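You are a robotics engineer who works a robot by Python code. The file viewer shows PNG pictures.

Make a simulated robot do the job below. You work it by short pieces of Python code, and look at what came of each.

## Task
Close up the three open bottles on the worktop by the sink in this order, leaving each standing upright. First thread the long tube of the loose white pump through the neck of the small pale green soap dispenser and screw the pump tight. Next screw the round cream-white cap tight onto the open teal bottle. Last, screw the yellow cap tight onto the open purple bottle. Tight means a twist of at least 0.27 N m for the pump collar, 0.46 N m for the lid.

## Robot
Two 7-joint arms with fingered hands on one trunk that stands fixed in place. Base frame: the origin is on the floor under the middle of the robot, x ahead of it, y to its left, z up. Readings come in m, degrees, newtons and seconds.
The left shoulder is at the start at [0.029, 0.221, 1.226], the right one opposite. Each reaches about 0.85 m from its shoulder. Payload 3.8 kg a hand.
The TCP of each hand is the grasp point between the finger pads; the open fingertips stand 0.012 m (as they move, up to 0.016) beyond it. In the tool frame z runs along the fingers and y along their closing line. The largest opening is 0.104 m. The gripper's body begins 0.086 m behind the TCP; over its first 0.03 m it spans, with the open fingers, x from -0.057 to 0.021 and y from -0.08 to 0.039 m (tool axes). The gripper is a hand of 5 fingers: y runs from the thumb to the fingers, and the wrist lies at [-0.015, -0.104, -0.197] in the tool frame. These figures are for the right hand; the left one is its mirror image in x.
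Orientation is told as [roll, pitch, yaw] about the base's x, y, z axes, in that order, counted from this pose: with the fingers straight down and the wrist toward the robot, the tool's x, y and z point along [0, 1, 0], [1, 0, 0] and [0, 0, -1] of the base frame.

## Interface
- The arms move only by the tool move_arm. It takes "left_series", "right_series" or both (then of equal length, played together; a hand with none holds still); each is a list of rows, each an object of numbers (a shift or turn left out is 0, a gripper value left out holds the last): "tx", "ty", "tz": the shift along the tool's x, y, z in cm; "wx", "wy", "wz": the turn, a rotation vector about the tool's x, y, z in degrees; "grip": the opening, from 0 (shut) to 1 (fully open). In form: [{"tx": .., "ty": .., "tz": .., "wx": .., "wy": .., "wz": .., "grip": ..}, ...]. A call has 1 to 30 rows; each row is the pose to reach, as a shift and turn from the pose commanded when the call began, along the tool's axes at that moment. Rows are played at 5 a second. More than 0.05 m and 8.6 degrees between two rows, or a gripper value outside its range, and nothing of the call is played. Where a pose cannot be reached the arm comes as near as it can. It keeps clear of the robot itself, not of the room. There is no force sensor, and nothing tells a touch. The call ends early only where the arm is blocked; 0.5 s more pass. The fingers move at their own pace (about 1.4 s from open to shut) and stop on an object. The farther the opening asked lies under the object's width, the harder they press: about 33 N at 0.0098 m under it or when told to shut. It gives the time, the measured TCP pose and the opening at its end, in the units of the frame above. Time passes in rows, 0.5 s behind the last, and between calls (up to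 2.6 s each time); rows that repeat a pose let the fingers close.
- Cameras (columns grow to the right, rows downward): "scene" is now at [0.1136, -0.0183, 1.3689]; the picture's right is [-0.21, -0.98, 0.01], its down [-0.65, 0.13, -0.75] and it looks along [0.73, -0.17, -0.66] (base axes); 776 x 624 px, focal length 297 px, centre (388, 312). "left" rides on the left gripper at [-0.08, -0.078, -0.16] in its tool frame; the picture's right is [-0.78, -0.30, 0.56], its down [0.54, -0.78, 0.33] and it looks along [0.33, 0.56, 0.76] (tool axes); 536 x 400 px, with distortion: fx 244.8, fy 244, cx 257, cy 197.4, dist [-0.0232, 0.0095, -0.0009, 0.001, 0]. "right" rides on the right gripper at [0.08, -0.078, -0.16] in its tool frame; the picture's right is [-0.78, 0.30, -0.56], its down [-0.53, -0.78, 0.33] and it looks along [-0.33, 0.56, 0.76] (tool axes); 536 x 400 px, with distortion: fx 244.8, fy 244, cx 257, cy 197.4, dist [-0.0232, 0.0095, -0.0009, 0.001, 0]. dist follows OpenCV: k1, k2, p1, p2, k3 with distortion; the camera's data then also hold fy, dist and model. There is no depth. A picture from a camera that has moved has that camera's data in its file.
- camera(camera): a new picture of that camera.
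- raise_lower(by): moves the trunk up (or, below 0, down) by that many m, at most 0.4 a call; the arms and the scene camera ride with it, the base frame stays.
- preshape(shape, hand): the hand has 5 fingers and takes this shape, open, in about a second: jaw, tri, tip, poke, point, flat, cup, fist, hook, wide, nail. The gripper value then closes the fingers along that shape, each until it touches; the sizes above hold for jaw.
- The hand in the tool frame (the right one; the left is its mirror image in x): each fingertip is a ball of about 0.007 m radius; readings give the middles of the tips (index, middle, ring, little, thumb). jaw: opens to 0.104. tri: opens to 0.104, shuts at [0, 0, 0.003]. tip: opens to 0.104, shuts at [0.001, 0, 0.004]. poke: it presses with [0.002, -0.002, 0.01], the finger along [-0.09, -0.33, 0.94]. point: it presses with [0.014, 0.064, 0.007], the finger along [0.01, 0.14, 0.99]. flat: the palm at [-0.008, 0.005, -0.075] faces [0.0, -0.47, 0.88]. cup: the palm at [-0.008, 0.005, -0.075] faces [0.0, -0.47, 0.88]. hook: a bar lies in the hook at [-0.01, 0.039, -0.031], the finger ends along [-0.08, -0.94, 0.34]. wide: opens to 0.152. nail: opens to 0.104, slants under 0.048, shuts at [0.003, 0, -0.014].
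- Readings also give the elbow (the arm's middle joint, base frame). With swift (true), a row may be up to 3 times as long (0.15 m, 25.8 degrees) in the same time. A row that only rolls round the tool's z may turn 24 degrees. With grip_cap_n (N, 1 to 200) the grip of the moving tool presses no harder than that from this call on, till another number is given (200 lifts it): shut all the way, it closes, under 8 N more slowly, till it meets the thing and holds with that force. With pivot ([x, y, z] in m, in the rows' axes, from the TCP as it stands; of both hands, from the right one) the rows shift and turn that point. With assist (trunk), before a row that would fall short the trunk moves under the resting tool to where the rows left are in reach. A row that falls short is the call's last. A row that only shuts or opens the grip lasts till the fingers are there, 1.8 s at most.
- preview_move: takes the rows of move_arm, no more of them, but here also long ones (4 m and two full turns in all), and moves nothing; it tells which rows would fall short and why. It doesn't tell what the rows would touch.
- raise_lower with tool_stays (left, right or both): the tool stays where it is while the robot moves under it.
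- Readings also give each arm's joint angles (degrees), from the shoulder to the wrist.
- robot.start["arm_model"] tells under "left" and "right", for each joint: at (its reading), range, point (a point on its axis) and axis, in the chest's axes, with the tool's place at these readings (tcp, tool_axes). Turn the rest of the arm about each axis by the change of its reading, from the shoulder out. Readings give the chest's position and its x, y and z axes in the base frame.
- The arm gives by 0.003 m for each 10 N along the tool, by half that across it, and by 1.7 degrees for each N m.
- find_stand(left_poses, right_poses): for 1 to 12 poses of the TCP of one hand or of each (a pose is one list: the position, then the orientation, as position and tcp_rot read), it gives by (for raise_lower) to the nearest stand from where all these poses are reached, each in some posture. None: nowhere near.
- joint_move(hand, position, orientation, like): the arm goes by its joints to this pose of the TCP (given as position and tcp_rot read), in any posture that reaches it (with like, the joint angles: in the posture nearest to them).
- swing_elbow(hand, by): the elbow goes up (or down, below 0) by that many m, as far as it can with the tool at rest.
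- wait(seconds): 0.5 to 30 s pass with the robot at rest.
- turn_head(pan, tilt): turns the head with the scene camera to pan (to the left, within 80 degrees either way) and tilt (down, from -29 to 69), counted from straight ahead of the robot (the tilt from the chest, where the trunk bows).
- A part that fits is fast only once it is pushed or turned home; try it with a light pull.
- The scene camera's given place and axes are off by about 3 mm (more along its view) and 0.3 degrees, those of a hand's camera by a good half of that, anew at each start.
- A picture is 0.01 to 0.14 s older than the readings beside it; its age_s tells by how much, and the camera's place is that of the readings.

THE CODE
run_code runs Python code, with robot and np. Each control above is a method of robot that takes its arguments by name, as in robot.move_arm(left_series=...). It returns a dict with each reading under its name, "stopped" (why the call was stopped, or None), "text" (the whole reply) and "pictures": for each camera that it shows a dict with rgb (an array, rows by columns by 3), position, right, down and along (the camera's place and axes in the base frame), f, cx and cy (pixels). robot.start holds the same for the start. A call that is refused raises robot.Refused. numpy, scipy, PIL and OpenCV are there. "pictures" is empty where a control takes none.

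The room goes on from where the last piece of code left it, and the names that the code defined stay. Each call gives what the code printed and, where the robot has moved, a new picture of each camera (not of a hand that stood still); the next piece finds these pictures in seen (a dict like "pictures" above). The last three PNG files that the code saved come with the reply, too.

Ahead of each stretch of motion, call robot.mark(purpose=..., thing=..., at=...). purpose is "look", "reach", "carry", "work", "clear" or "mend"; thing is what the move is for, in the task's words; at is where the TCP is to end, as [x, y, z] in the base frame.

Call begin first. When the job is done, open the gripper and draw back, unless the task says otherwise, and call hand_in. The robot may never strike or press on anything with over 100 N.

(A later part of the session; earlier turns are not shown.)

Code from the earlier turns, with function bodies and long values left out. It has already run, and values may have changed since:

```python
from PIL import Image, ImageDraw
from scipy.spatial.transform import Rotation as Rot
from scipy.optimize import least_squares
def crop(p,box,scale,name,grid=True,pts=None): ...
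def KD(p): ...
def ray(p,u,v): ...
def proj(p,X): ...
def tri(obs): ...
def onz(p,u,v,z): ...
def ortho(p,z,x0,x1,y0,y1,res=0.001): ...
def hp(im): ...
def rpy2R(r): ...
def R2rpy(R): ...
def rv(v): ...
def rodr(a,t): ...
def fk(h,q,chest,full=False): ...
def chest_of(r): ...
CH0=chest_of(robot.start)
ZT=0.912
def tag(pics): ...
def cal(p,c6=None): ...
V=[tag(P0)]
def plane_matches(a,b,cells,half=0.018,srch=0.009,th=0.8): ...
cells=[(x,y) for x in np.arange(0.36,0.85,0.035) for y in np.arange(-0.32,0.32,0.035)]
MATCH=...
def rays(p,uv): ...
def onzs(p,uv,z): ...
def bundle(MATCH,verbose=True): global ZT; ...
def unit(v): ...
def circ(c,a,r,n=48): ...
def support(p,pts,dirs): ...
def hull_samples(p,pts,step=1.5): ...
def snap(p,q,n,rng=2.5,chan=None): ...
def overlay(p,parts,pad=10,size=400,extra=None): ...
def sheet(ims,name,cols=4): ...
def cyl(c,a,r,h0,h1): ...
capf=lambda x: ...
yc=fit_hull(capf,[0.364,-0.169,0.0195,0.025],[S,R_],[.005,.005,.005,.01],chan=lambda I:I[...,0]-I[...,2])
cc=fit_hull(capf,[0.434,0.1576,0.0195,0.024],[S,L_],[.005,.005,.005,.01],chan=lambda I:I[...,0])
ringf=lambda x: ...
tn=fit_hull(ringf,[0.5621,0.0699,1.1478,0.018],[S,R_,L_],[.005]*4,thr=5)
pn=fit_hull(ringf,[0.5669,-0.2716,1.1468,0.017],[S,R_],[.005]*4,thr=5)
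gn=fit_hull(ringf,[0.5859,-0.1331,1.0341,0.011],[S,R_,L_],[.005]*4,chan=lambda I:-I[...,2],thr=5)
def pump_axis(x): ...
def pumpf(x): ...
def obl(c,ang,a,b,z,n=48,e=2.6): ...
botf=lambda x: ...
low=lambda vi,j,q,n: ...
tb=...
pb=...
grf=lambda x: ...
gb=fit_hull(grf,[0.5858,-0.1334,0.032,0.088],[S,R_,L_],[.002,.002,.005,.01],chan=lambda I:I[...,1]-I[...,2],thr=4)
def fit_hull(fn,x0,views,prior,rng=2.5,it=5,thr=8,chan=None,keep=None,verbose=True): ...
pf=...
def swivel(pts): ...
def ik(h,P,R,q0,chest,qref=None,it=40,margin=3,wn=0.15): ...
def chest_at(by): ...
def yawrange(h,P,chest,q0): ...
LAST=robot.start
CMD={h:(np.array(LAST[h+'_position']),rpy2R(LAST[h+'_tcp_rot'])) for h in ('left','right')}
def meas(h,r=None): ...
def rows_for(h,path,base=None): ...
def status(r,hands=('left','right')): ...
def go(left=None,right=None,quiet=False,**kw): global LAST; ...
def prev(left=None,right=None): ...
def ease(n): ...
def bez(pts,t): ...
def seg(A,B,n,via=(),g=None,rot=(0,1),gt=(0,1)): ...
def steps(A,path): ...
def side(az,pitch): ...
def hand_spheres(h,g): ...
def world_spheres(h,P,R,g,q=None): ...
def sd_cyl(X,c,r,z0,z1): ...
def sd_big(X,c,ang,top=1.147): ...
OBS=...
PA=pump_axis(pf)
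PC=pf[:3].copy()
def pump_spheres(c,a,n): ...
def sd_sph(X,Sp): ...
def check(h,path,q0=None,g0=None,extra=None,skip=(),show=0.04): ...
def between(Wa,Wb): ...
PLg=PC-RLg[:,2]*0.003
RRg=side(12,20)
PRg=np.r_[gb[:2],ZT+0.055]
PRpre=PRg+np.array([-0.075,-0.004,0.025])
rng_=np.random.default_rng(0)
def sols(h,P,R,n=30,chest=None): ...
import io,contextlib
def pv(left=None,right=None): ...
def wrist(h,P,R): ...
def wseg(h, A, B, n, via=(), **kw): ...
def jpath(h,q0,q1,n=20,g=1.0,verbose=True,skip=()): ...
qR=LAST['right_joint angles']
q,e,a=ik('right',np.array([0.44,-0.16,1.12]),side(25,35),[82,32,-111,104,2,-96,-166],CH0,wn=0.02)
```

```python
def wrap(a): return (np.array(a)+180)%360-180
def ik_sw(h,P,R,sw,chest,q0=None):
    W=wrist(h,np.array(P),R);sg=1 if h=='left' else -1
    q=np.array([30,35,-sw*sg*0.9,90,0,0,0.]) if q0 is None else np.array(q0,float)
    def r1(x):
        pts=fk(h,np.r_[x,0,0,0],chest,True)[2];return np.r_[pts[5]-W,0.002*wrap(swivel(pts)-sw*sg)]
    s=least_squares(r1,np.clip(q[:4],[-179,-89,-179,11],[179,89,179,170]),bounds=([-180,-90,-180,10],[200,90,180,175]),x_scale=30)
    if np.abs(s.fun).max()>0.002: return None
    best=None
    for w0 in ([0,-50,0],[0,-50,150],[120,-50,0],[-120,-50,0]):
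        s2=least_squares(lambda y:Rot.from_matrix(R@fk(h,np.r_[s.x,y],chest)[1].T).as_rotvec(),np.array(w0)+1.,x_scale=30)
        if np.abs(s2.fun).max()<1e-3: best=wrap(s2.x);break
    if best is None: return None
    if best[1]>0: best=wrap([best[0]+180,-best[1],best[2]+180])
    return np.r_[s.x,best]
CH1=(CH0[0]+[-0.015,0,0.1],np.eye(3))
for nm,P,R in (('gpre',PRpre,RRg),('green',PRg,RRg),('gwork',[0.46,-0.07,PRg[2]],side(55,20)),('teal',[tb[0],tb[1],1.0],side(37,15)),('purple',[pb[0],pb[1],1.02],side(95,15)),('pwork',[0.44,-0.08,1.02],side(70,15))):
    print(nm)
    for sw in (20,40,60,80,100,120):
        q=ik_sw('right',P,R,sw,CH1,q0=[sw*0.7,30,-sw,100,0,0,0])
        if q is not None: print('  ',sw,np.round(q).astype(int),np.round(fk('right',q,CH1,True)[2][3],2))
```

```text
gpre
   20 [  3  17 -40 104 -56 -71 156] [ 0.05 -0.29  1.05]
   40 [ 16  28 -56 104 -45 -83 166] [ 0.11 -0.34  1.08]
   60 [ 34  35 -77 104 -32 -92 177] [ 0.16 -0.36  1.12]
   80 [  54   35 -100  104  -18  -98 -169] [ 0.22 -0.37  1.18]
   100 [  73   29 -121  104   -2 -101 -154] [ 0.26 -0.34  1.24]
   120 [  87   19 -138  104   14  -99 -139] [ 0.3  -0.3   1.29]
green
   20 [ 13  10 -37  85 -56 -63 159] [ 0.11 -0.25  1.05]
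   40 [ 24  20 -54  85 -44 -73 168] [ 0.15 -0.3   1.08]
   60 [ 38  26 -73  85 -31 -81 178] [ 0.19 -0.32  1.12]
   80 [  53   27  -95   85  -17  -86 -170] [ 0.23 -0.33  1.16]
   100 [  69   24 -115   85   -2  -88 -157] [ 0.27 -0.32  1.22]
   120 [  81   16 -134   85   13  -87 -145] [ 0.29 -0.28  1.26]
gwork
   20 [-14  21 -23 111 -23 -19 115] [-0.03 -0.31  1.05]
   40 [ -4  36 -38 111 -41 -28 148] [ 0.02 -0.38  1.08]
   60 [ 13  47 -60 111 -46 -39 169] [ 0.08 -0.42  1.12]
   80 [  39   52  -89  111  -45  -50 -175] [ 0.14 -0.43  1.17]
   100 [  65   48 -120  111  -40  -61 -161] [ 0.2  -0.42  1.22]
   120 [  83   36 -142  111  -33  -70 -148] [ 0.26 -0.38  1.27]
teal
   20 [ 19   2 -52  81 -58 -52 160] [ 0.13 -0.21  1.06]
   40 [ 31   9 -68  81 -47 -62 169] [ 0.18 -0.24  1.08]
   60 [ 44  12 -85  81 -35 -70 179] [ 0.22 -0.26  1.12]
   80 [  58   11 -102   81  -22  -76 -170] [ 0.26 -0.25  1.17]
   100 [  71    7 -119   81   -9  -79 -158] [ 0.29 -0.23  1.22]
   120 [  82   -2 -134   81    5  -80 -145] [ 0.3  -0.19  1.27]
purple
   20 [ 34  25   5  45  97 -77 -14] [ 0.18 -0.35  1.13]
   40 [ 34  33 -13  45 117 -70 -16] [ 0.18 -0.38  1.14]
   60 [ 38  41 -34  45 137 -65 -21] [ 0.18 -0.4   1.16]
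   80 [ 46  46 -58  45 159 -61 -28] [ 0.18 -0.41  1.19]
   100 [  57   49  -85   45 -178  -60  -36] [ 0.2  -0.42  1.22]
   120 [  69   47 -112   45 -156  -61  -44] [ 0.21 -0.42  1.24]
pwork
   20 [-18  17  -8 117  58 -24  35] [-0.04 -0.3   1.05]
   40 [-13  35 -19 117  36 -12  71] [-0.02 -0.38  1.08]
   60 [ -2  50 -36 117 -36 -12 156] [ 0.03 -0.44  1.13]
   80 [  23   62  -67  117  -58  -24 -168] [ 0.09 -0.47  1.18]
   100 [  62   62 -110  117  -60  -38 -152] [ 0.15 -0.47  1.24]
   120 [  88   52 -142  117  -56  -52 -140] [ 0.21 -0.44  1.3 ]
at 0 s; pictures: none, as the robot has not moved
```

```python
robot.mark(purpose='reach',thing='white pump',at=[float(v) for v in PLg])
r=robot.raise_lower(by=0.1,tool_stays='both');LAST=r;print(r['text'])
r=robot.preshape(shape='tri',hand='left');LAST=r;print(r['text'])
status(r)
```

```text
time: 2.2
left_position: [0.5299, 0.1434, 1.3568]
left_tcp_rot: [0.0, 0.1, 0.0]
left_opening: 0.1032
left_shape: jaw
left_fingertips: [[-0.0064, 0.0577, 0.0027], [0.0118, 0.0589, 0.0036], [0.0276, 0.0597, -0.0002], [0.0428, 0.057, -0.019], [-0.0005, -0.0588, 0.002]]
left_joint angles: [87.6, 31.0, -46.4, 91.8, 55.4, -107.8, 42.0]
left_elbow: [0.2784, 0.3529, 1.339]
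right_position: [0.3535, -0.2452, 1.3264]
right_tcp_rot: [0.2, 0.1, 0.0]
right_opening: 0.1038
right_shape: jaw
right_fingertips: [[0.0056, 0.0587, 0.0031], [-0.0111, 0.059, 0.0034], [-0.0289, 0.0591, -0.0003], [-0.043, 0.057, -0.0187], [-0.0001, -0.0589, 0.0019]]
right_joint angles: [16.5, 120.5, 16.9, 131.7, -72.0, 66.6, -131.9]
right_elbow: [-0.0028, -0.4663, 1.4872]
trunk travel left (down, up): [-0.4, 0.056]
chest position: [-0.0274, 0.0004, 1.3301]
chest axes: [[0.9999, 0.0, -0.0101], [0.0, 1.0, 0.0001], [0.0101, -0.0001, 0.9999]]
head pan, tilt: [-12.1, 37.4]
time: 3.1
left_position: [0.5299, 0.1431, 1.3568]
left_tcp_rot: [0.0, 0.0, 0.0]
left_opening: 0.102
left_shape: tri
left_fingertips: [[-0.0076, 0.0585, 0.003], [0.0095, 0.0589, 0.0043], [0.0251, -0.0071, -0.0534], [0.0364, -0.0094, -0.0552], [-0.0005, -0.0588, 0.002]]
left_joint angles: [87.6, 30.9, -46.4, 91.7, 55.4, -107.9, 42.0]
left_elbow: [0.2784, 0.3529, 1.339]
right_position: [0.354, -0.2457, 1.3261]
right_tcp_rot: [0.1, 0.1, 0.0]
right_opening: 0.1038
right_shape: jaw
right_fingertips: [[0.0056, 0.0587, 0.0031], [-0.0111, 0.059, 0.0034], [-0.0289, 0.0591, -0.0003], [-0.043, 0.057, -0.0187], [-0.0001, -0.0589, 0.0019]]
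right_joint angles: [16.6, 120.6, 17.0, 131.6, -72.0, 66.7, -131.9]
right_elbow: [-0.0028, -0.4663, 1.4872]
trunk travel left (down, up): [-0.4, 0.056]
chest position: [-0.0275, 0.0005, 1.33]
chest axes: [[1.0, 0.0, -0.01], [0.0, 1.0, 0.0], [0.01, 0.0, 1.0]]
head pan, tilt: [-12.1, 37.4]
t 3.1 stopped None
left [0.5299 0.1431 1.3568] [0.0, 0.0, 0.0] open 0.102 err mm [-0.2 -0.4 -0.5] deg [0. 0. 0.] q [87.6, 30.9, -46.4, 91.7, 55.4, -107.9, 42.0]
right [ 0.354  -0.2457  1.3261] [0.1, 0.1, 0.0] open 0.1038 err mm [ 0.2 -0.7 -1.9] deg [ 0.   0.1 -0. ] q [16.6, 120.6, 17.0, 131.6, -72.0, 66.7, -131.9]
at 3 s; pictures: scene
```

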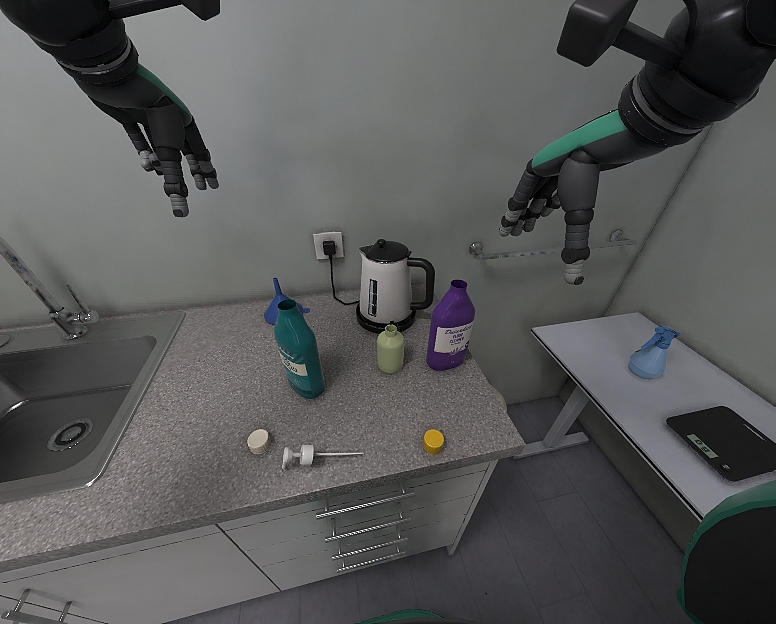

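```python
def snapall(cams=('scene','left','right')):
    out={}
    for c in cams: out.update(robot.camera(camera=c)['pictures'])
    t=tag({c:out[c] for c in cams});V.append(t);return t
v=snapall();S1,L1,R1=[cal(v[c]) for c in ('scene','left','right')]
def tool2w(h,X,r=None): P,R=meas(h,r);return np.array(X)@R.T+P
def w2tool(h,X,r=None): P,R=meas(h,r);return (np.array(X)-P)@R
tipsL=tool2w('left',LAST['left_fingertips']);tipsR=tool2w('right',LAST['right_fingertips'])
crop(S1,(100,90,240,230),7,'a.png',pts=proj(S1,tipsL))
crop(L1,(130,130,330,350),5,'b.png',pts=proj(L1,tipsL))
crop(S1,(490,110,640,300),6,'c.png',pts=proj(S1,tipsR))
```

```text
at 3 s; pictures: a.png, b.png, c.png
```

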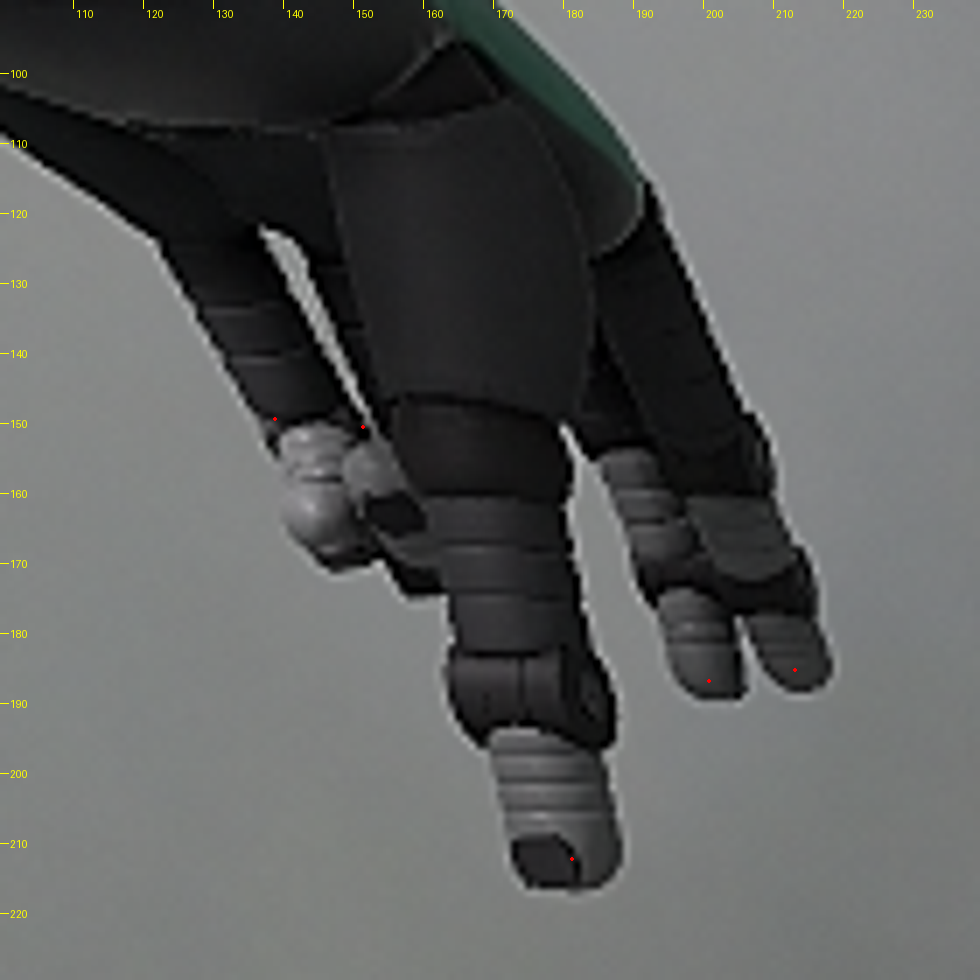

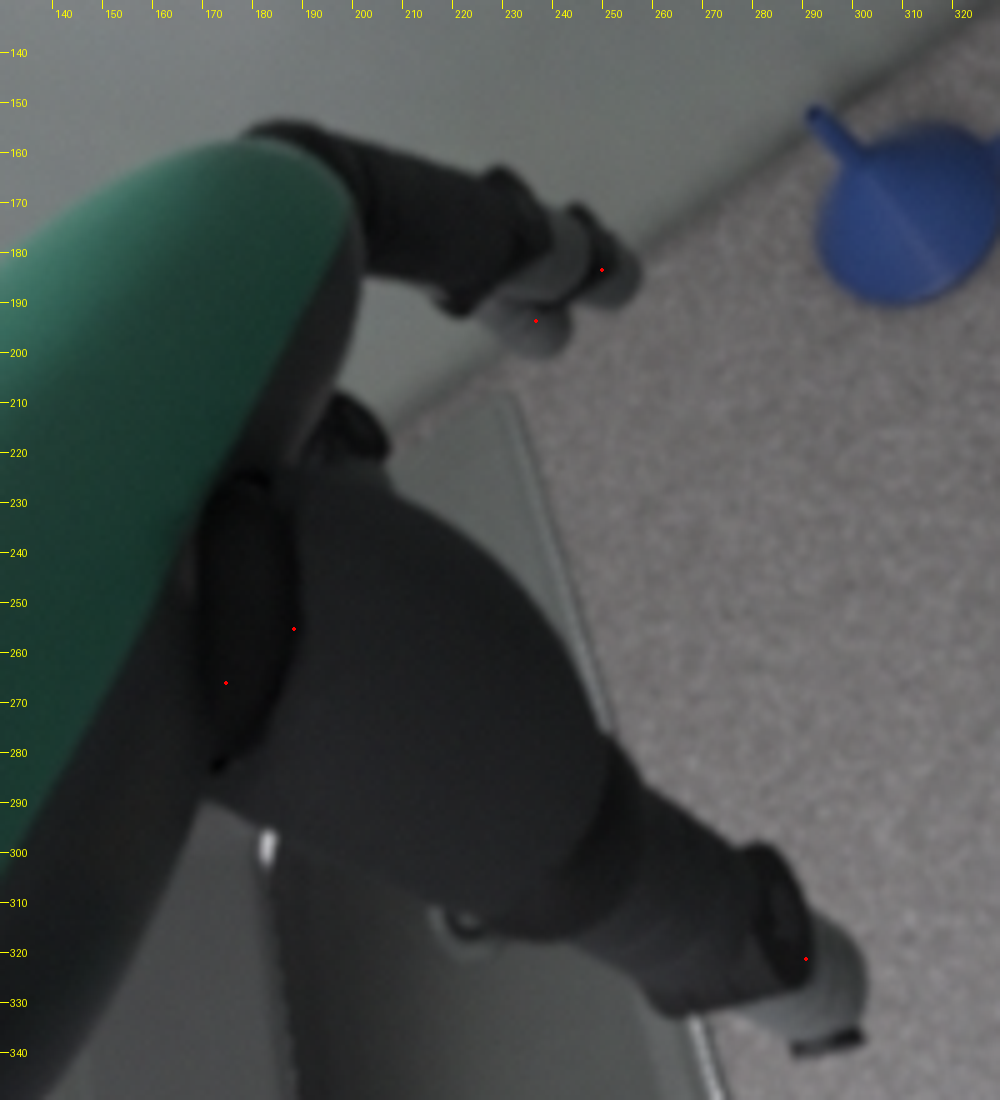

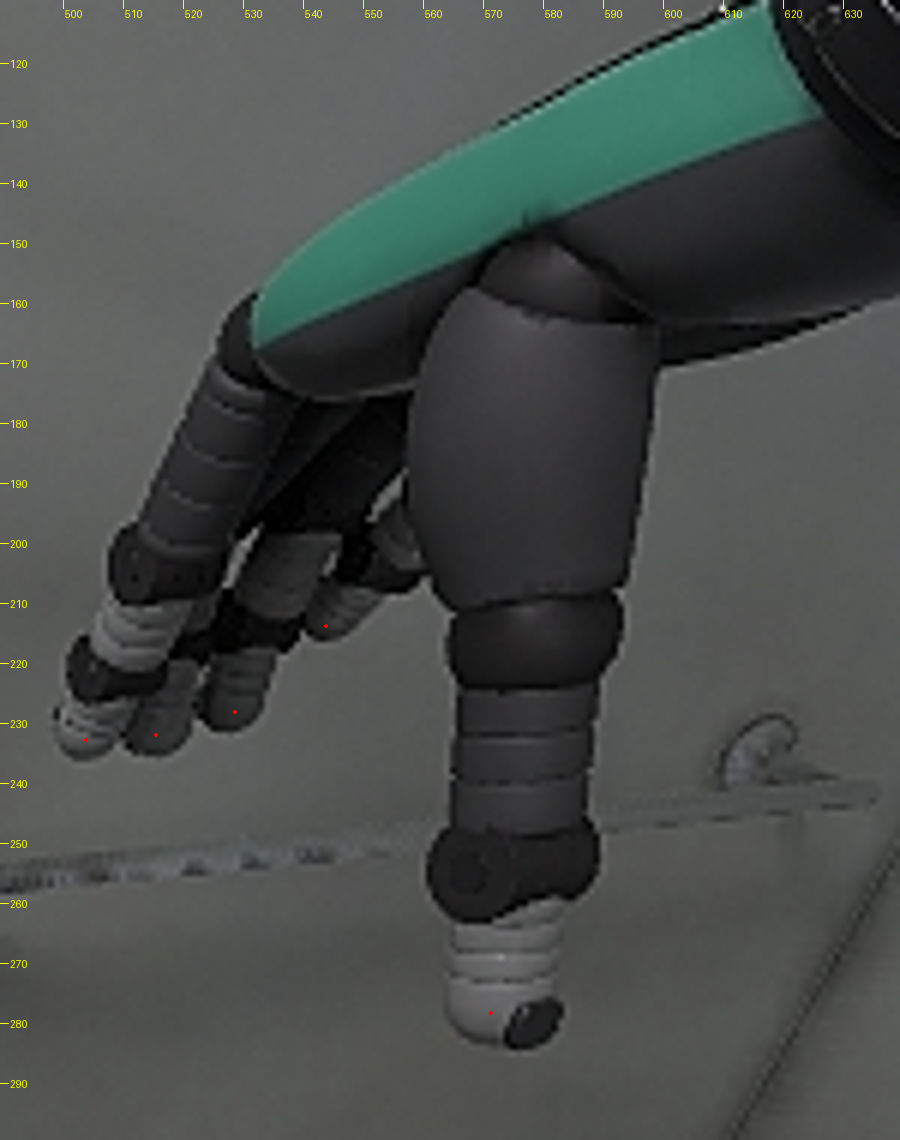

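```python
def hand_spheres(h,g):
    o=0.007+0.052*g;S_=[]
    def chain(pts,r0,r1,n=4):
        pts=np.array(pts);L=[(1-t)*a+t*b for a,b in zip(pts[:-1],pts[1:]) for t in np.linspace(0,1,n,endpoint=False)]+[pts[-1]]
        for p,r in zip(L,np.linspace(r0,r1,len(L))): S_.append([*p,r])
    for xb,xt,zt in ((0.013,0.006,0.003),(-0.008,-0.011,0.004),(-0.028,-0.028,0),(-0.047,-0.043,-0.019)):
        chain([[xb,0.028,-0.078+min(zt,0)*0.4],[(xb+xt)/2,0.034+0.026*g,-0.036+zt*0.7],[xt,o,zt]],0.011,0.007)
    chain([[0.003,-0.035,-0.095],[0.002,-0.035-0.018*g,-0.045],[0,-o-0.001,0.002]],0.018,0.008)
    for x in (0.005,-0.017,-0.039):
        chain([[x,0.018,-0.088],[x*0.8-0.003,-0.05,-0.125]],0.019,0.022)
    chain([[-0.015,-0.060,-0.139],[-0.015,-0.104,-0.197]],0.032,0.046,3)
    S_.append([0.084,-0.085,-0.169,0.029]);S_.append([0.045,-0.085,-0.17,0.015])
    S_=np.array(S_)
    if h=='left': S_[:,0]*=-1
    return S_
def draw_spheres(p,W,box,scale,name):
    im=crop(p,box,scale,None);d=ImageDraw.Draw(im)
    for s in W:
        a=s[:3]-p['position'];uv=proj(p,circ(s[:3],a,s[3],20));uv=(uv-box[:2]+0.5)*scale
        d.line([tuple(u) for u in np.vstack([uv,uv[:1]])],fill=(255,80,80))
    im.save(name)
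draw_spheres(S1,world_spheres('right',*meas('right'),1.0),(480,0,776,300),3,'a.png')
def pump_grasp(dl,rho):
    R=rpy2R([-(90-20-dl),0,0]);return rv(PA*rho)@R
for dl in (5,8,12):
  for rho in (-10,-15,-20,-25):
    R=pump_grasp(dl,rho);P=PC-R[:,2]*0.003-R[:,0]*0.002
    print(dl,rho,'y_z %.2f'%R[2,1],end=' ');check('left',[(P,R,0.5)],q0=[20,60,-40,120,30,-40,60])
```

```text
5 -10 y_z 0.16 left ik worst 0.0000 q [ 20.  61. -67. 108.  44.  14.  68.] {'table': (0.0092, 0, 35), 'ccap': (0.0013, 0, 30), 'pump': (0.0096, 0, 44)}
5 -15 y_z 0.24 left ik worst 0.0000 q [ 21.  61. -68. 106.  40.  18.  68.] {'table': (0.0126, 0, 35), 'ccap': (0.0051, 0, 30), 'pump': (0.0096, 0, 44)}
5 -20 y_z 0.32 left ik worst 0.0000 q [ 21.  60. -69. 104.  36.  22.  68.] {'table': (0.0161, 0, 35), 'ccap': (0.0092, 0, 29), 'pump': (0.0096, 0, 44)}
5 -25 y_z 0.40 left ik worst 0.0000 q [ 21.  59. -69. 102.  32.  26.  67.] {'table': (0.0187, 0, 44), 'ccap': (0.0131, 0, 55), 'pump': (0.0096, 0, 44)}
8 -10 y_z 0.16 left ik worst 0.0000 q [ 15.  61. -61. 110.  43.   9.  66.] {'table': (0.0112, 0, 35), 'ccap': (0.0046, 0, 30), 'pump': (0.0096, 0, 44)}
8 -15 y_z 0.24 left ik worst 0.0000 q [ 16.  60. -62. 108.  39.  13.  66.] {'table': (0.0145, 0, 35), 'ccap': (0.0085, 0, 30), 'pump': (0.0096, 0, 44)}
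8 -20 y_z 0.32 left ik worst 0.0000 q [ 17.  60. -64. 106.  35.  17.  65.] {'table': (0.018, 0, 35), 'ccap': (0.0127, 0, 30), 'pump': (0.0096, 0, 44)}
8 -25 y_z 0.40 left ik worst 0.0000 q [ 17.  59. -64. 104.  32.  22.  65.] {'table': (0.0187, 0, 44), 'ccap': (0.0171, 0, 30), 'pump': (0.0096, 0, 44)}
12 -10 y_z 0.16 left ik worst 0.0000 q [  9.  59. -52. 113.  39.   2.  65.] {'table': (0.0139, 0, 35), 'ccap': (0.0094, 0, 31), 'pump': (0.0096, 0, 44)}
12 -15 y_z 0.24 left ik worst 0.0000 q [ 10.  59. -54. 111.  36.   6.  64.] {'table': (0.0172, 0, 35), 'ccap': (0.0133, 0, 30), 'pump': (0.0096, 0, 44)}
12 -20 y_z 0.32 left ik worst 0.0000 q [ 10.  59. -56. 109.  32.  11.  64.] {'table': (0.0207, 0, 35), 'ccap': (0.0174, 0, 30), 'pump': (0.0096, 0, 44)}
12 -25 y_z 0.40 left ik worst 0.0000 q [ 11.  59. -56. 107.  29.  15.  63.] {'table': (0.0187, 0, 44), 'ccap': (0.0217, 0, 30), 'pump': (0.0096, 0, 44)}
at 3 s; pictures: a.png
```

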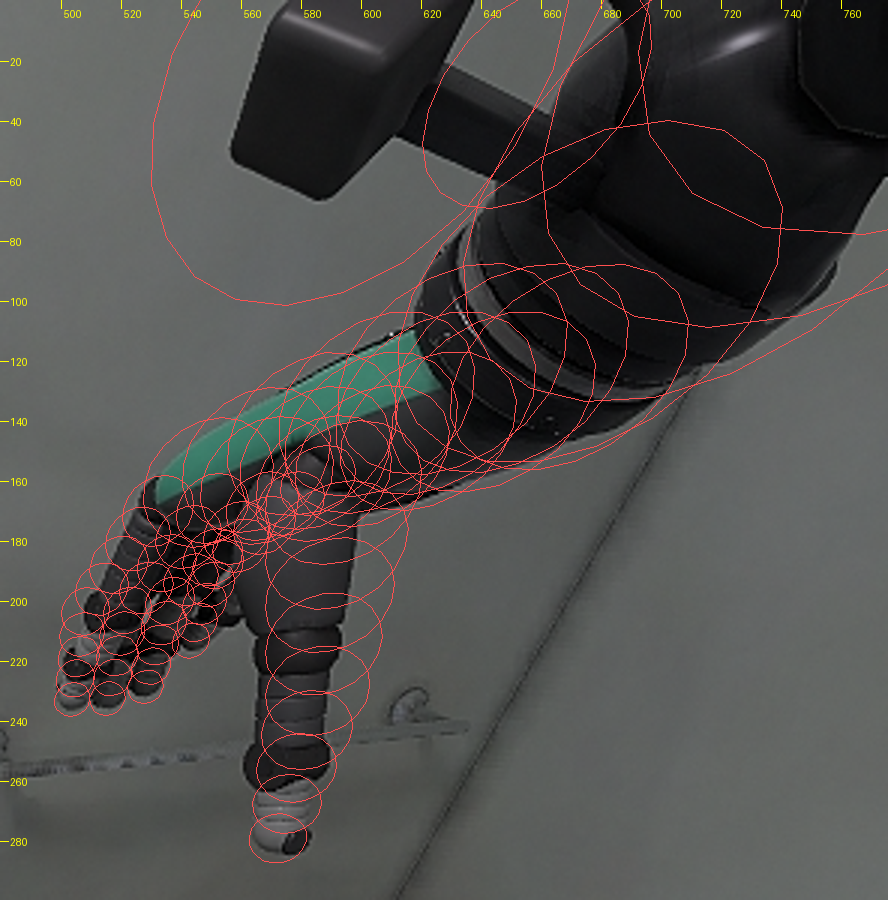

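```python
CH=chest_of(LAST);qR=LAST['right_joint angles']
def flip(q): q=np.array(q,float);q[4:]=wrap([q[4]+180,-q[5],q[6]+180]);return q
for P,R in (([0.49,-0.14,1.02],side(12,20)),([0.46,-0.14,1.07],side(20,20)),([0.42,-0.15,1.10],side(35,20)),([0.40,-0.14,1.10],side(50,20))):
  for sw in (30,50):
    qa=ik_sw('right',P,R,sw,CH,q0=[sw*0.7,30,-sw,100,0,0,0])
    for q in (qa,flip(qa)):
        print(P,np.round(q),end=' ');jpath('right',qR,q)
```

```text
[0.49, -0.14, 1.02] [  8.  25. -47. 112. -50. -80. 158.] dev 0.181 zmin 1.020 {'table': (0.064, 1.0), 'purple': (-0.015, 0.9), 'green': (0.046, 0.9), 'ycap': (0.058, 1.0)}
[0.49, -0.14, 1.02] [  8.  25. -47. 112. 130.  80. -22.] dev 0.154 zmin 1.020 {'table': (0.064, 1.0), 'purple': (0.014, 0.95), 'green': (0.065, 1.0), 'ycap': (0.059, 1.0)}
[0.49, -0.14, 1.02] [ 25.  35. -66. 112. -38. -91. 169.] dev 0.189 zmin 1.020 {'table': (0.064, 1.0), 'purple': (-0.016, 0.9), 'green': (0.044, 0.9), 'ycap': (0.058, 1.0)}
[0.49, -0.14, 1.02] [ 25.  35. -66. 112. 142.  91. -11.] dev 0.158 zmin 1.020 {'table': (0.064, 1.0), 'purple': (0.009, 0.95), 'green': (0.065, 1.0), 'ycap': (0.059, 1.0)}
[0.46, -0.14, 1.07] [  1.  31. -41. 127. -46. -76. 148.] dev 0.146 zmin 1.070 {'purple': (0.031, 0.9), 'green': (0.097, 1.0)}
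[0.46, -0.14, 1.07] [  1.  31. -41. 127. 134.  76. -32.] dev 0.186 zmin 1.070 {'purple': (0.046, 0.95), 'green': (0.097, 1.0)}
[0.46, -0.14, 1.07] [ 19.  43. -60. 127. -37. -87. 161.] dev 0.154 zmin 1.070 {'purple': (0.028, 0.9), 'green': (0.097, 1.0)}
[0.46, -0.14, 1.07] [ 19.  43. -60. 127. 143.  87. -19.] dev 0.189 zmin 1.070 {'purple': (0.045, 0.95), 'green': (0.097, 1.0)}
[0.42, -0.15, 1.1] [-19.  35. -22. 141. -34. -55. 134.] dev 0.129 zmin 1.100 {'purple': (0.079, 0.95)}
[0.42, -0.15, 1.1] [-19.  35. -22. 141. 146.  55. -46.] dev 0.211 zmin 1.100 {'purple': (0.075, 0.95)}
[0.42, -0.15, 1.1] [ -7.  52. -35. 141. -33. -65. 151.] dev 0.127 zmin 1.100 {'purple': (0.078, 0.95)}
[0.42, -0.15, 1.1] [ -7.  52. -35. 141. 147.  65. -29.] dev 0.211 zmin 1.100 {'purple': (0.076, 0.95)}
[0.4, -0.14, 1.1] [-30.  30.  -7. 143.  -7. -35. 107.] dev 0.133 zmin 1.100 {'purple': (0.095, 0.95)}
[0.4, -0.14, 1.1] [-30.  30.  -7. 143. 173.  35. -73.] dev 0.219 zmin 1.100 {'purple': (0.069, 0.9)}
[0.4, -0.14, 1.1] [-26.  49. -13. 143. -21. -40. 136.] dev 0.120 zmin 1.100 {'purple': (0.098, 0.95)}
[0.4, -0.14, 1.1] [-26.  49. -13. 143. 159.  40. -44.] dev 0.213 zmin 1.100 {'purple': (0.078, 0.9)}
at 3 s; pictures: none, as the robot has not moved
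```

```python
for P,R in (([0.47,-0.10,1.08],side(15,20)),([0.46,-0.10,1.09],side(12,25)),([0.45,-0.11,1.08],side(12,25)),([0.45,-0.12,1.06],side(12,25)),([0.45,-0.10,1.06],side(12,20)),([0.44,-0.11,1.05],side(12,20))):
  for sw in (30,):
    qa=ik_sw('right',P,R,sw,CH,q0=[sw*0.7,30,-sw,100,0,0,0])
    for q in (qa,flip(qa)):
        print(P,np.round(q),end=' ');jpath('right',qR,q,n=40)
q=flip(ik_sw('right',[0.45,-0.11,1.06],side(12,22),30,CH,q0=[20,30,-30,100,0,0,0]))
for P,R,g in jpath('right',qR,q,12)[0]: print(P,R[:,2],wrist('right',P,R))
```

```text
[0.47, -0.1, 1.08] [ 13.  25. -52. 121. -47. -89. 150.] dev 0.168 zmin 1.080 {'teal': (0.097, 1.0), 'purple': (0.025, 0.7), 'green': (0.085, 0.85)}
[0.47, -0.1, 1.08] [ 13.  25. -52. 121. 133.  89. -30.] dev 0.180 zmin 1.080 {'teal': (0.097, 1.0), 'purple': (0.054, 0.93), 'green': (0.086, 1.0)}
[0.46, -0.1, 1.09] [ 16.  23. -54. 123. -44. -98. 145.] dev 0.174 zmin 1.090 {'purple': (0.034, 0.73), 'green': (0.095, 0.85)}
[0.46, -0.1, 1.09] [ 16.  23. -54. 123. 136.  98. -35.] dev 0.193 zmin 1.090 {'purple': (0.066, 0.93)}
[0.45, -0.11, 1.08] [ 13.  25. -53. 124. -45. -97. 146.] dev 0.169 zmin 1.080 {'purple': (0.036, 0.7), 'green': (0.098, 0.85)}
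[0.45, -0.11, 1.08] [ 13.  25. -53. 124. 135.  97. -34.] dev 0.193 zmin 1.080 {'purple': (0.069, 0.95)}
[0.45, -0.12, 1.06] [ 11.  27. -52. 123. -45. -94. 149.] dev 0.168 zmin 1.060 {'purple': (0.026, 0.85), 'green': (0.09, 0.85), 'ycap': (0.094, 1.0)}
[0.45, -0.12, 1.06] [ 11.  27. -52. 123. 135.  94. -31.] dev 0.186 zmin 1.060 {'purple': (0.063, 0.95), 'ycap': (0.095, 1.0)}
[0.45, -0.1, 1.06] [ 13.  25. -57. 119. -50. -94. 155.] dev 0.172 zmin 1.060 {'purple': (0.02, 0.68), 'green': (0.081, 0.85), 'ycap': (0.089, 1.0)}
[0.45, -0.1, 1.06] [ 13.  25. -57. 119. 130.  94. -25.] dev 0.174 zmin 1.060 {'purple': (0.067, 0.93), 'green': (0.096, 1.0), 'ycap': (0.089, 1.0)}
[0.44, -0.11, 1.05] [ 10.  28. -57. 121. -51. -93. 157.] dev 0.168 zmin 1.050 {'table': (0.094, 1.0), 'purple': (0.022, 0.68), 'green': (0.083, 0.83), 'ycap': (0.078, 1.0)}
[0.44, -0.11, 1.05] [ 10.  28. -57. 121. 129.  93. -23.] dev 0.173 zmin 1.050 {'table': (0.094, 1.0), 'purple': (0.07, 0.95), 'ycap': (0.078, 1.0)}
dev 0.178 zmin 1.060 {'purple': (0.067, 0.92), 'green': (0.098, 1.0), 'ycap': (0.091, 1.0)}
[ 0.3534 -0.2447  1.3289] [ 0.0004  0.0001 -1.0001] [ 0.2489 -0.2596  1.5262]
[ 0.311  -0.2019  1.2956] [-0.2963  0.4184 -0.8587] [ 0.2689 -0.2912  1.4964]
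[ 0.2706 -0.1584  1.2997] [-0.5032  0.7172 -0.4822] [ 0.2874 -0.3149  1.4588]
[ 0.2422 -0.1299  1.3336] [-0.5704  0.8213  0.014 ] [ 0.3033 -0.3291  1.4151]
[ 0.2328 -0.1257  1.382 ] [-0.4831  0.7242  0.4923] [ 0.3161 -0.3328  1.3676]
[ 0.2457 -0.1465  1.4266] [-0.2631  0.4806  0.8367] [ 0.3249 -0.3258  1.3186]
[ 0.2792 -0.1852  1.4511] [0.0401 0.1804 0.9829] [ 0.3291 -0.3079  1.2708]
[ 0.3276 -0.2288  1.4441] [ 0.3646 -0.0849  0.9274] [ 0.3283 -0.2801  1.2264]
[ 0.3818 -0.2622  1.4025] [ 0.6526 -0.2492  0.7156] [ 0.3222 -0.2435  1.1876]
[ 0.431  -0.2721  1.3306] [ 0.8627 -0.2848  0.4182] [ 0.3105 -0.1997  1.1564]
[ 0.4642 -0.2499  1.2395] [ 0.9742 -0.2     0.1057] [ 0.2934 -0.1509  1.1343]
[ 0.4724 -0.1941  1.1442] [ 0.9854 -0.0271 -0.1684] [ 0.271  -0.0992  1.122 ]
[ 0.4499 -0.1101  1.0602] [ 0.907   0.1929 -0.3747] [ 0.2438 -0.0472  1.1202]
at 3 s; pictures: none, as the robot has not moved
```

```python
r=robot.preshape(shape='jaw',hand='left');LAST=r
Pj=np.array([0.445,-0.115,1.045]);Rj=side(12,20)
qj=flip(ik_sw('right',Pj,Rj,33,CH,q0=[20,30,-30,100,0,0,0]));print(qj);jpath('right',qR,qj,n=40)
robot.mark(purpose='reach',thing='small pale green soap dispenser',at=[float(v) for v in PRg])
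try:
    r=robot.joint_move(hand='right',position=[float(v) for v in Pj],orientation=[float(v) for v in R2rpy(Rj)],like=[float(v) for v in qj]);LAST=r
    CMD['right']=(Pj,Rj);print(r['text']);status(r)
except robot.Refused as e: print('refused',e)
```

```text
[ 11.9058  29.126  -57.9301 119.7222 130.7997  92.9502 -21.3356]
dev 0.172 zmin 1.045 {'table': (0.089, 1.0), 'purple': (0.062, 0.95), 'green': (0.099, 1.0), 'ycap': (0.075, 1.0)}
time: 8.7
left_position: [0.53, 0.1431, 1.3571]
left_tcp_rot: [0.0, 0.1, 0.0]
left_opening: 0.1041
left_shape: jaw
left_fingertips: [[-0.006, 0.0578, 0.0031], [0.0105, 0.0599, 0.0042], [0.0269, 0.0595, 0.0004], [0.0429, 0.0574, -0.0185], [-0.0003, -0.0595, 0.0018]]
left_joint angles: [87.6, 30.9, -46.4, 91.7, 55.4, -107.8, 42.0]
left_elbow: [0.2784, 0.3529, 1.339]
right_position: [0.4458, -0.1147, 1.0444]
right_tcp_rot: [69.9, 0.0, -77.9]
right_opening: 0.104
right_shape: jaw
right_fingertips: [[0.0056, 0.0587, 0.0031], [-0.0111, 0.059, 0.0034], [-0.0283, 0.0599, -0.0002], [-0.043, 0.057, -0.0187], [-0.0001, -0.0589, 0.0019]]
right_joint angles: [9.2, 27.4, -55.4, 119.6, 128.8, 91.0, -23.0]
right_elbow: [0.0717, -0.3311, 1.067]
trunk travel left (down, up): [-0.4, 0.056]
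chest position: [-0.0274, 0.0005, 1.3305]
chest axes: [[1.0, 0.0, -0.0099], [0.0, 1.0, 0.0], [0.0099, 0.0, 1.0]]
head pan, tilt: [-12.1, 37.4]
t 8.7 stopped None
left [0.53   0.1431 1.3571] [0.0, 0.1, 0.0] open 0.1041 err mm [-0.1 -0.4 -0.2] deg [0.  0.1 0. ] q [87.6, 30.9, -46.4, 91.7, 55.4, -107.8, 42.0]
right [ 0.4458 -0.1147  1.0444] [69.9, 0.0, -77.9] open 0.104 err mm [ 0.8  0.3 -0.6] deg [-0.02  0.1   0.1 ] q [9.2, 27.4, -55.4, 119.6, 128.8, 91.0, -23.0]
at 9 s; pictures: scene, right
```

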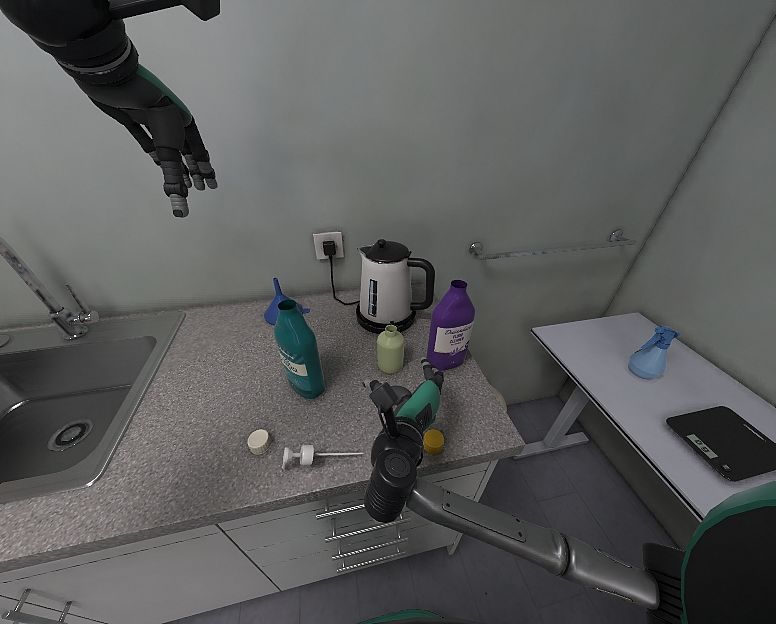

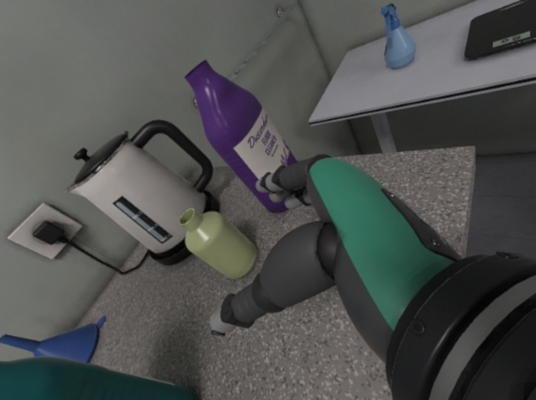

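```python
V.append(tag(seen));v2=V[-1]
for a,b in ((V[1]['scene'],V[0]['scene']),(V[1]['scene'],V[0]['right']),(V[1]['scene'],V[0]['left']),(v2['right'],V[0]['right']),(v2['right'],V[0]['scene']),(v2['right'],V[1]['scene'])):
    m=plane_matches(a,b,cells,th=0.72);print(len(m),end=' ');MATCH+=m
bundle(MATCH)
S,R_,L_=[cal(V[0][c]) for c in ('scene','right','left')];S1=cal(V[1]['scene']);R2=cal(v2['right'])
yc=fit_hull(capf,yc,[S,R_,S1],[.005,.005,.005,.01],chan=lambda I:I[...,0]-I[...,2])
cc=fit_hull(capf,cc,[S,L_,S1],[.005,.005,.005,.01],chan=lambda I:I[...,0])
tn=fit_hull(ringf,tn,[S,R_,L_,S1],[.005]*4,thr=5)
pn=fit_hull(ringf,pn,[S,R_,S1,R2],[.005]*4,thr=5)
gn=fit_hull(ringf,gn,[S,R_,L_,S1,R2],[.005]*4,chan=lambda I:-I[...,2],thr=5)
gb=fit_hull(grf,gb,[S,R_,L_,S1,R2],[.002,.002,.005,.01],chan=lambda I:I[...,1]-I[...,2],thr=4)
pf=fit_hull(pumpf,pf,[S,L_,R_,S1],[.004,.004,.004,.1,.1,.003,.003,.002,.005,.003,.004],chan=lambda I:I.mean(2),thr=12,rng=2)
sheet([overlay(R2,grf(gb)+ringf(gn),size=600),overlay(R2,botf(pb)+ringf(pn),size=600)],'a.png')
crop(R2,(170,195,240,250),14,'b.png')
```

```text
132 63 84 28 21 23 ZT 0.9128225810512226 +- 0.0024166081585550794 rms mm 0.22682645075998986
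scene [-2.5332  1.9906  1.1137] [ 0.2769  0.3643 -0.141 ]
left [ 0.309  -0.6762  1.2811] [ 0.0099 -0.0375  0.1264]
right [ 0.5595 -1.5913 -2.8692] [-0.1357  0.0025 -0.0968]
fit [ 0.365  -0.1694  0.0186  0.0232] med px 0.15 n 148
fit [0.4351 0.1594 0.0186 0.0236] med px 0.22 n 150
fit [0.5647 0.0709 1.1454 0.0166] med px 0.20 n 171
fit [ 0.5683 -0.2728  1.1455  0.0165] med px 0.17 n 128
fit [ 0.5869 -0.1336  1.0324  0.0106] med px 0.15 n 117
fit [ 0.5879 -0.1339  0.0313  0.0871] med px 0.24 n 474
fit [0.3755 0.066  0.9513 0.0043 0.3477 0.0155 0.0089 0.0016 0.1056 0.0113 0.0381] med px 0.16 n 476
at 9 s; pictures: a.png, b.png
```

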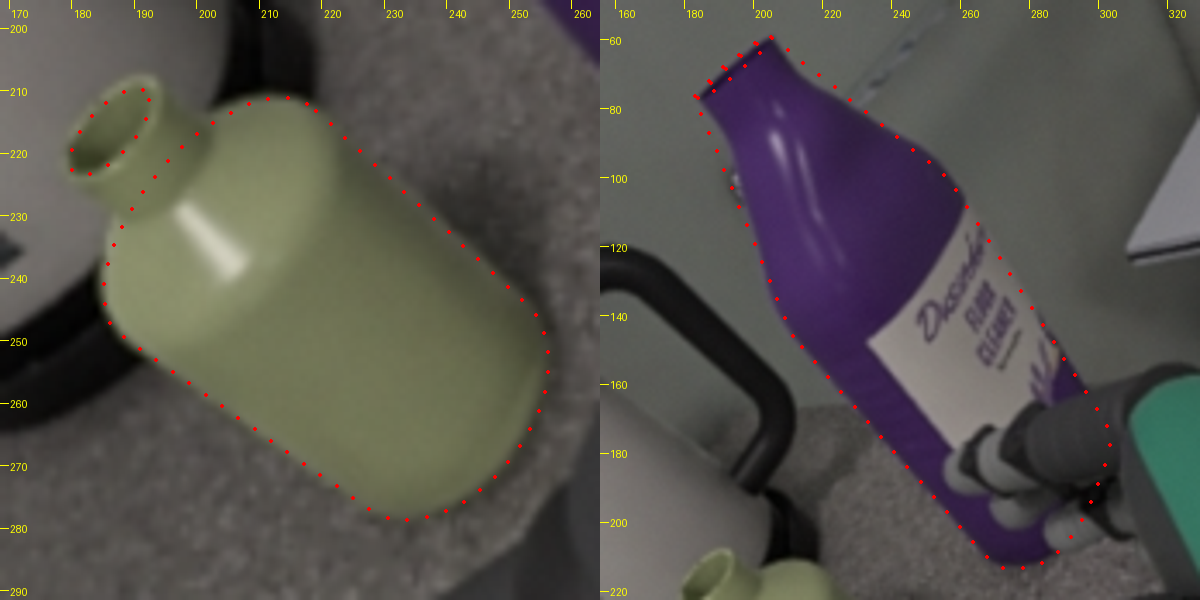

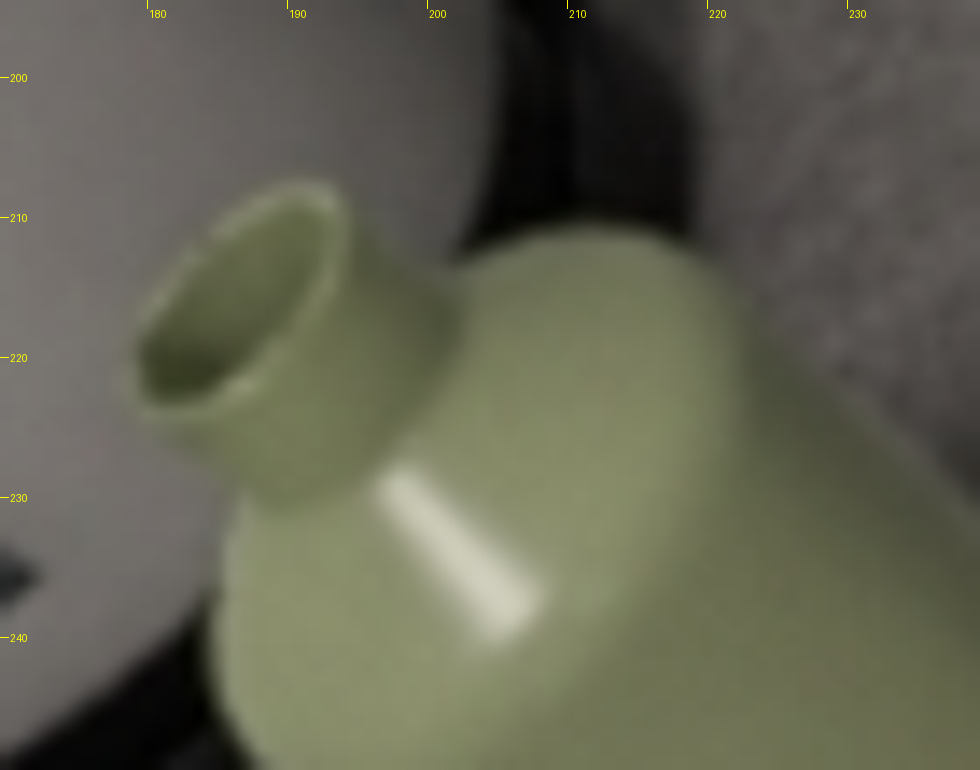

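```python
_hs=hand_spheres
def hand_spheres(h,g):
    s=_hs(h,g);s[-2,3]=0.024;w=np.array([0.015 if h=='left' else -0.015,-0.1044,-0.1973]);ax=np.array([0,0.6018,0.7987])
    return np.vstack([s,[[*(w-ax*t),0.037] for t in (0.035,0.07)]])
def world_spheres(h,P,R,g,q=None):
    s=hand_spheres(h,g);W=np.c_[s[:,:3]@R.T+P,s[:,3]]
    if q is not None:
        pts=fk(h,q,chest_of(LAST),True)[2]
        W=np.vstack([W,[[*((1-t)*pts[5]+t*pts[3]),0.035] for t in np.linspace(0.1,1,8)]])
    return W
gb[:2]=[0.5875,-0.1338];tb[:2]=tn[:2];pb[:2]=pn[:2];G0=gb[:2].copy()
PA=pump_axis(pf);PC=pf[:3].copy();PN=-unit(np.cross([1,0,0],PA))
RLg=pump_grasp(8,-20);PLg=PC-RLg[:,2]*0.003-RLg[:,0]*0.002
PLpre=PLg-RLg[:,2]*0.055+[0,0,0.012]
pl=seg(CMD['left'],(PLpre,RLg),16,via=[[0.42,0.17,1.30],[0.375,0.17,1.08]],g=(1,0.5))
RRg=side(12,20);PRg=np.r_[gb[:2]+0.003*unit(RRg[:2,2]),ZT+0.055]
pr=seg(CMD['right'],(PRg,RRg),12,via=[PRg-RRg[:,2]*0.07],g=(1,0.85),gt=(0,0.5))
print(steps(CMD['left'],pl),steps(CMD['right'],pr))
Wl,ql=check('left',pl);Wr,qr=check('right',pr);between(Wl,Wr)
print(pv(pl+seg((PLpre,RLg),(PLg,RLg),5,g=0.5),pr))
```

```text
(np.float64(0.0362), np.float64(5.1)) (np.float64(0.0177), np.float64(0.0))
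left ik worst 0.0000 q [ 27.  72. -73. 111.  41.  23.  67.] {'ccap': (0.0327, 15, 35), 'pump': (0.0268, 15, 44)}
right ik worst 0.0000 q [ 13.   7. -34.  83. 121.  60. -22.] {'table': (0.0141, 11, 35), 'purple': (0.0171, 10, 22), 'green': (0.0116, 11, 43)}
hand-hand 0.1262 15
['every row is in reach']
at 9 s; pictures: scene
```

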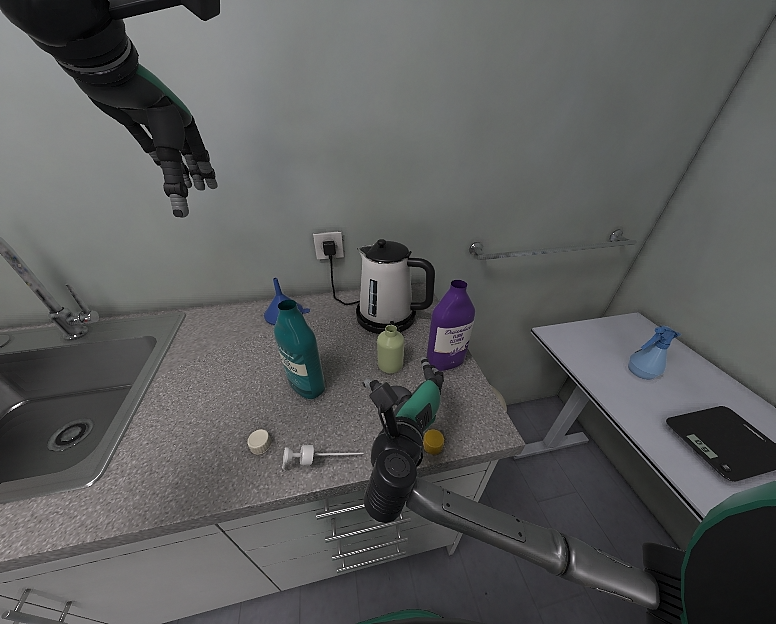

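```python
def mark(p,t,at): robot.mark(purpose=p,thing=t,at=[round(float(v),4) for v in at])
mark('reach','white pump',PLg)
pr=seg(CMD['right'],(PRg,RRg),16,via=[PRg-RRg[:,2]*0.07],g=(1,0.85),gt=(0,0.5))
r=go(pl,pr)
```

```text
t 12.8 stopped None
left [0.3714 0.1158 0.9917] [-61.1, -18.7, -7.0] open 0.0517 err mm [-0.7 -0.7  0.1] deg [-0.16  0.08 -0.  ] q [32.6, 72.6, -79.7, 111.4, 45.2, 24.3, 64.4]
right [ 0.5897 -0.1332  0.9677] [69.9, -0.1, -77.9] open 0.0887 err mm [-0.7 -0.  -0.1] deg [-0.12  0.08  0.1 ] q [23.4, 17.6, -51.1, 82.9, 133.7, 70.7, -12.9]
at 13 s; pictures: scene, right, left
```

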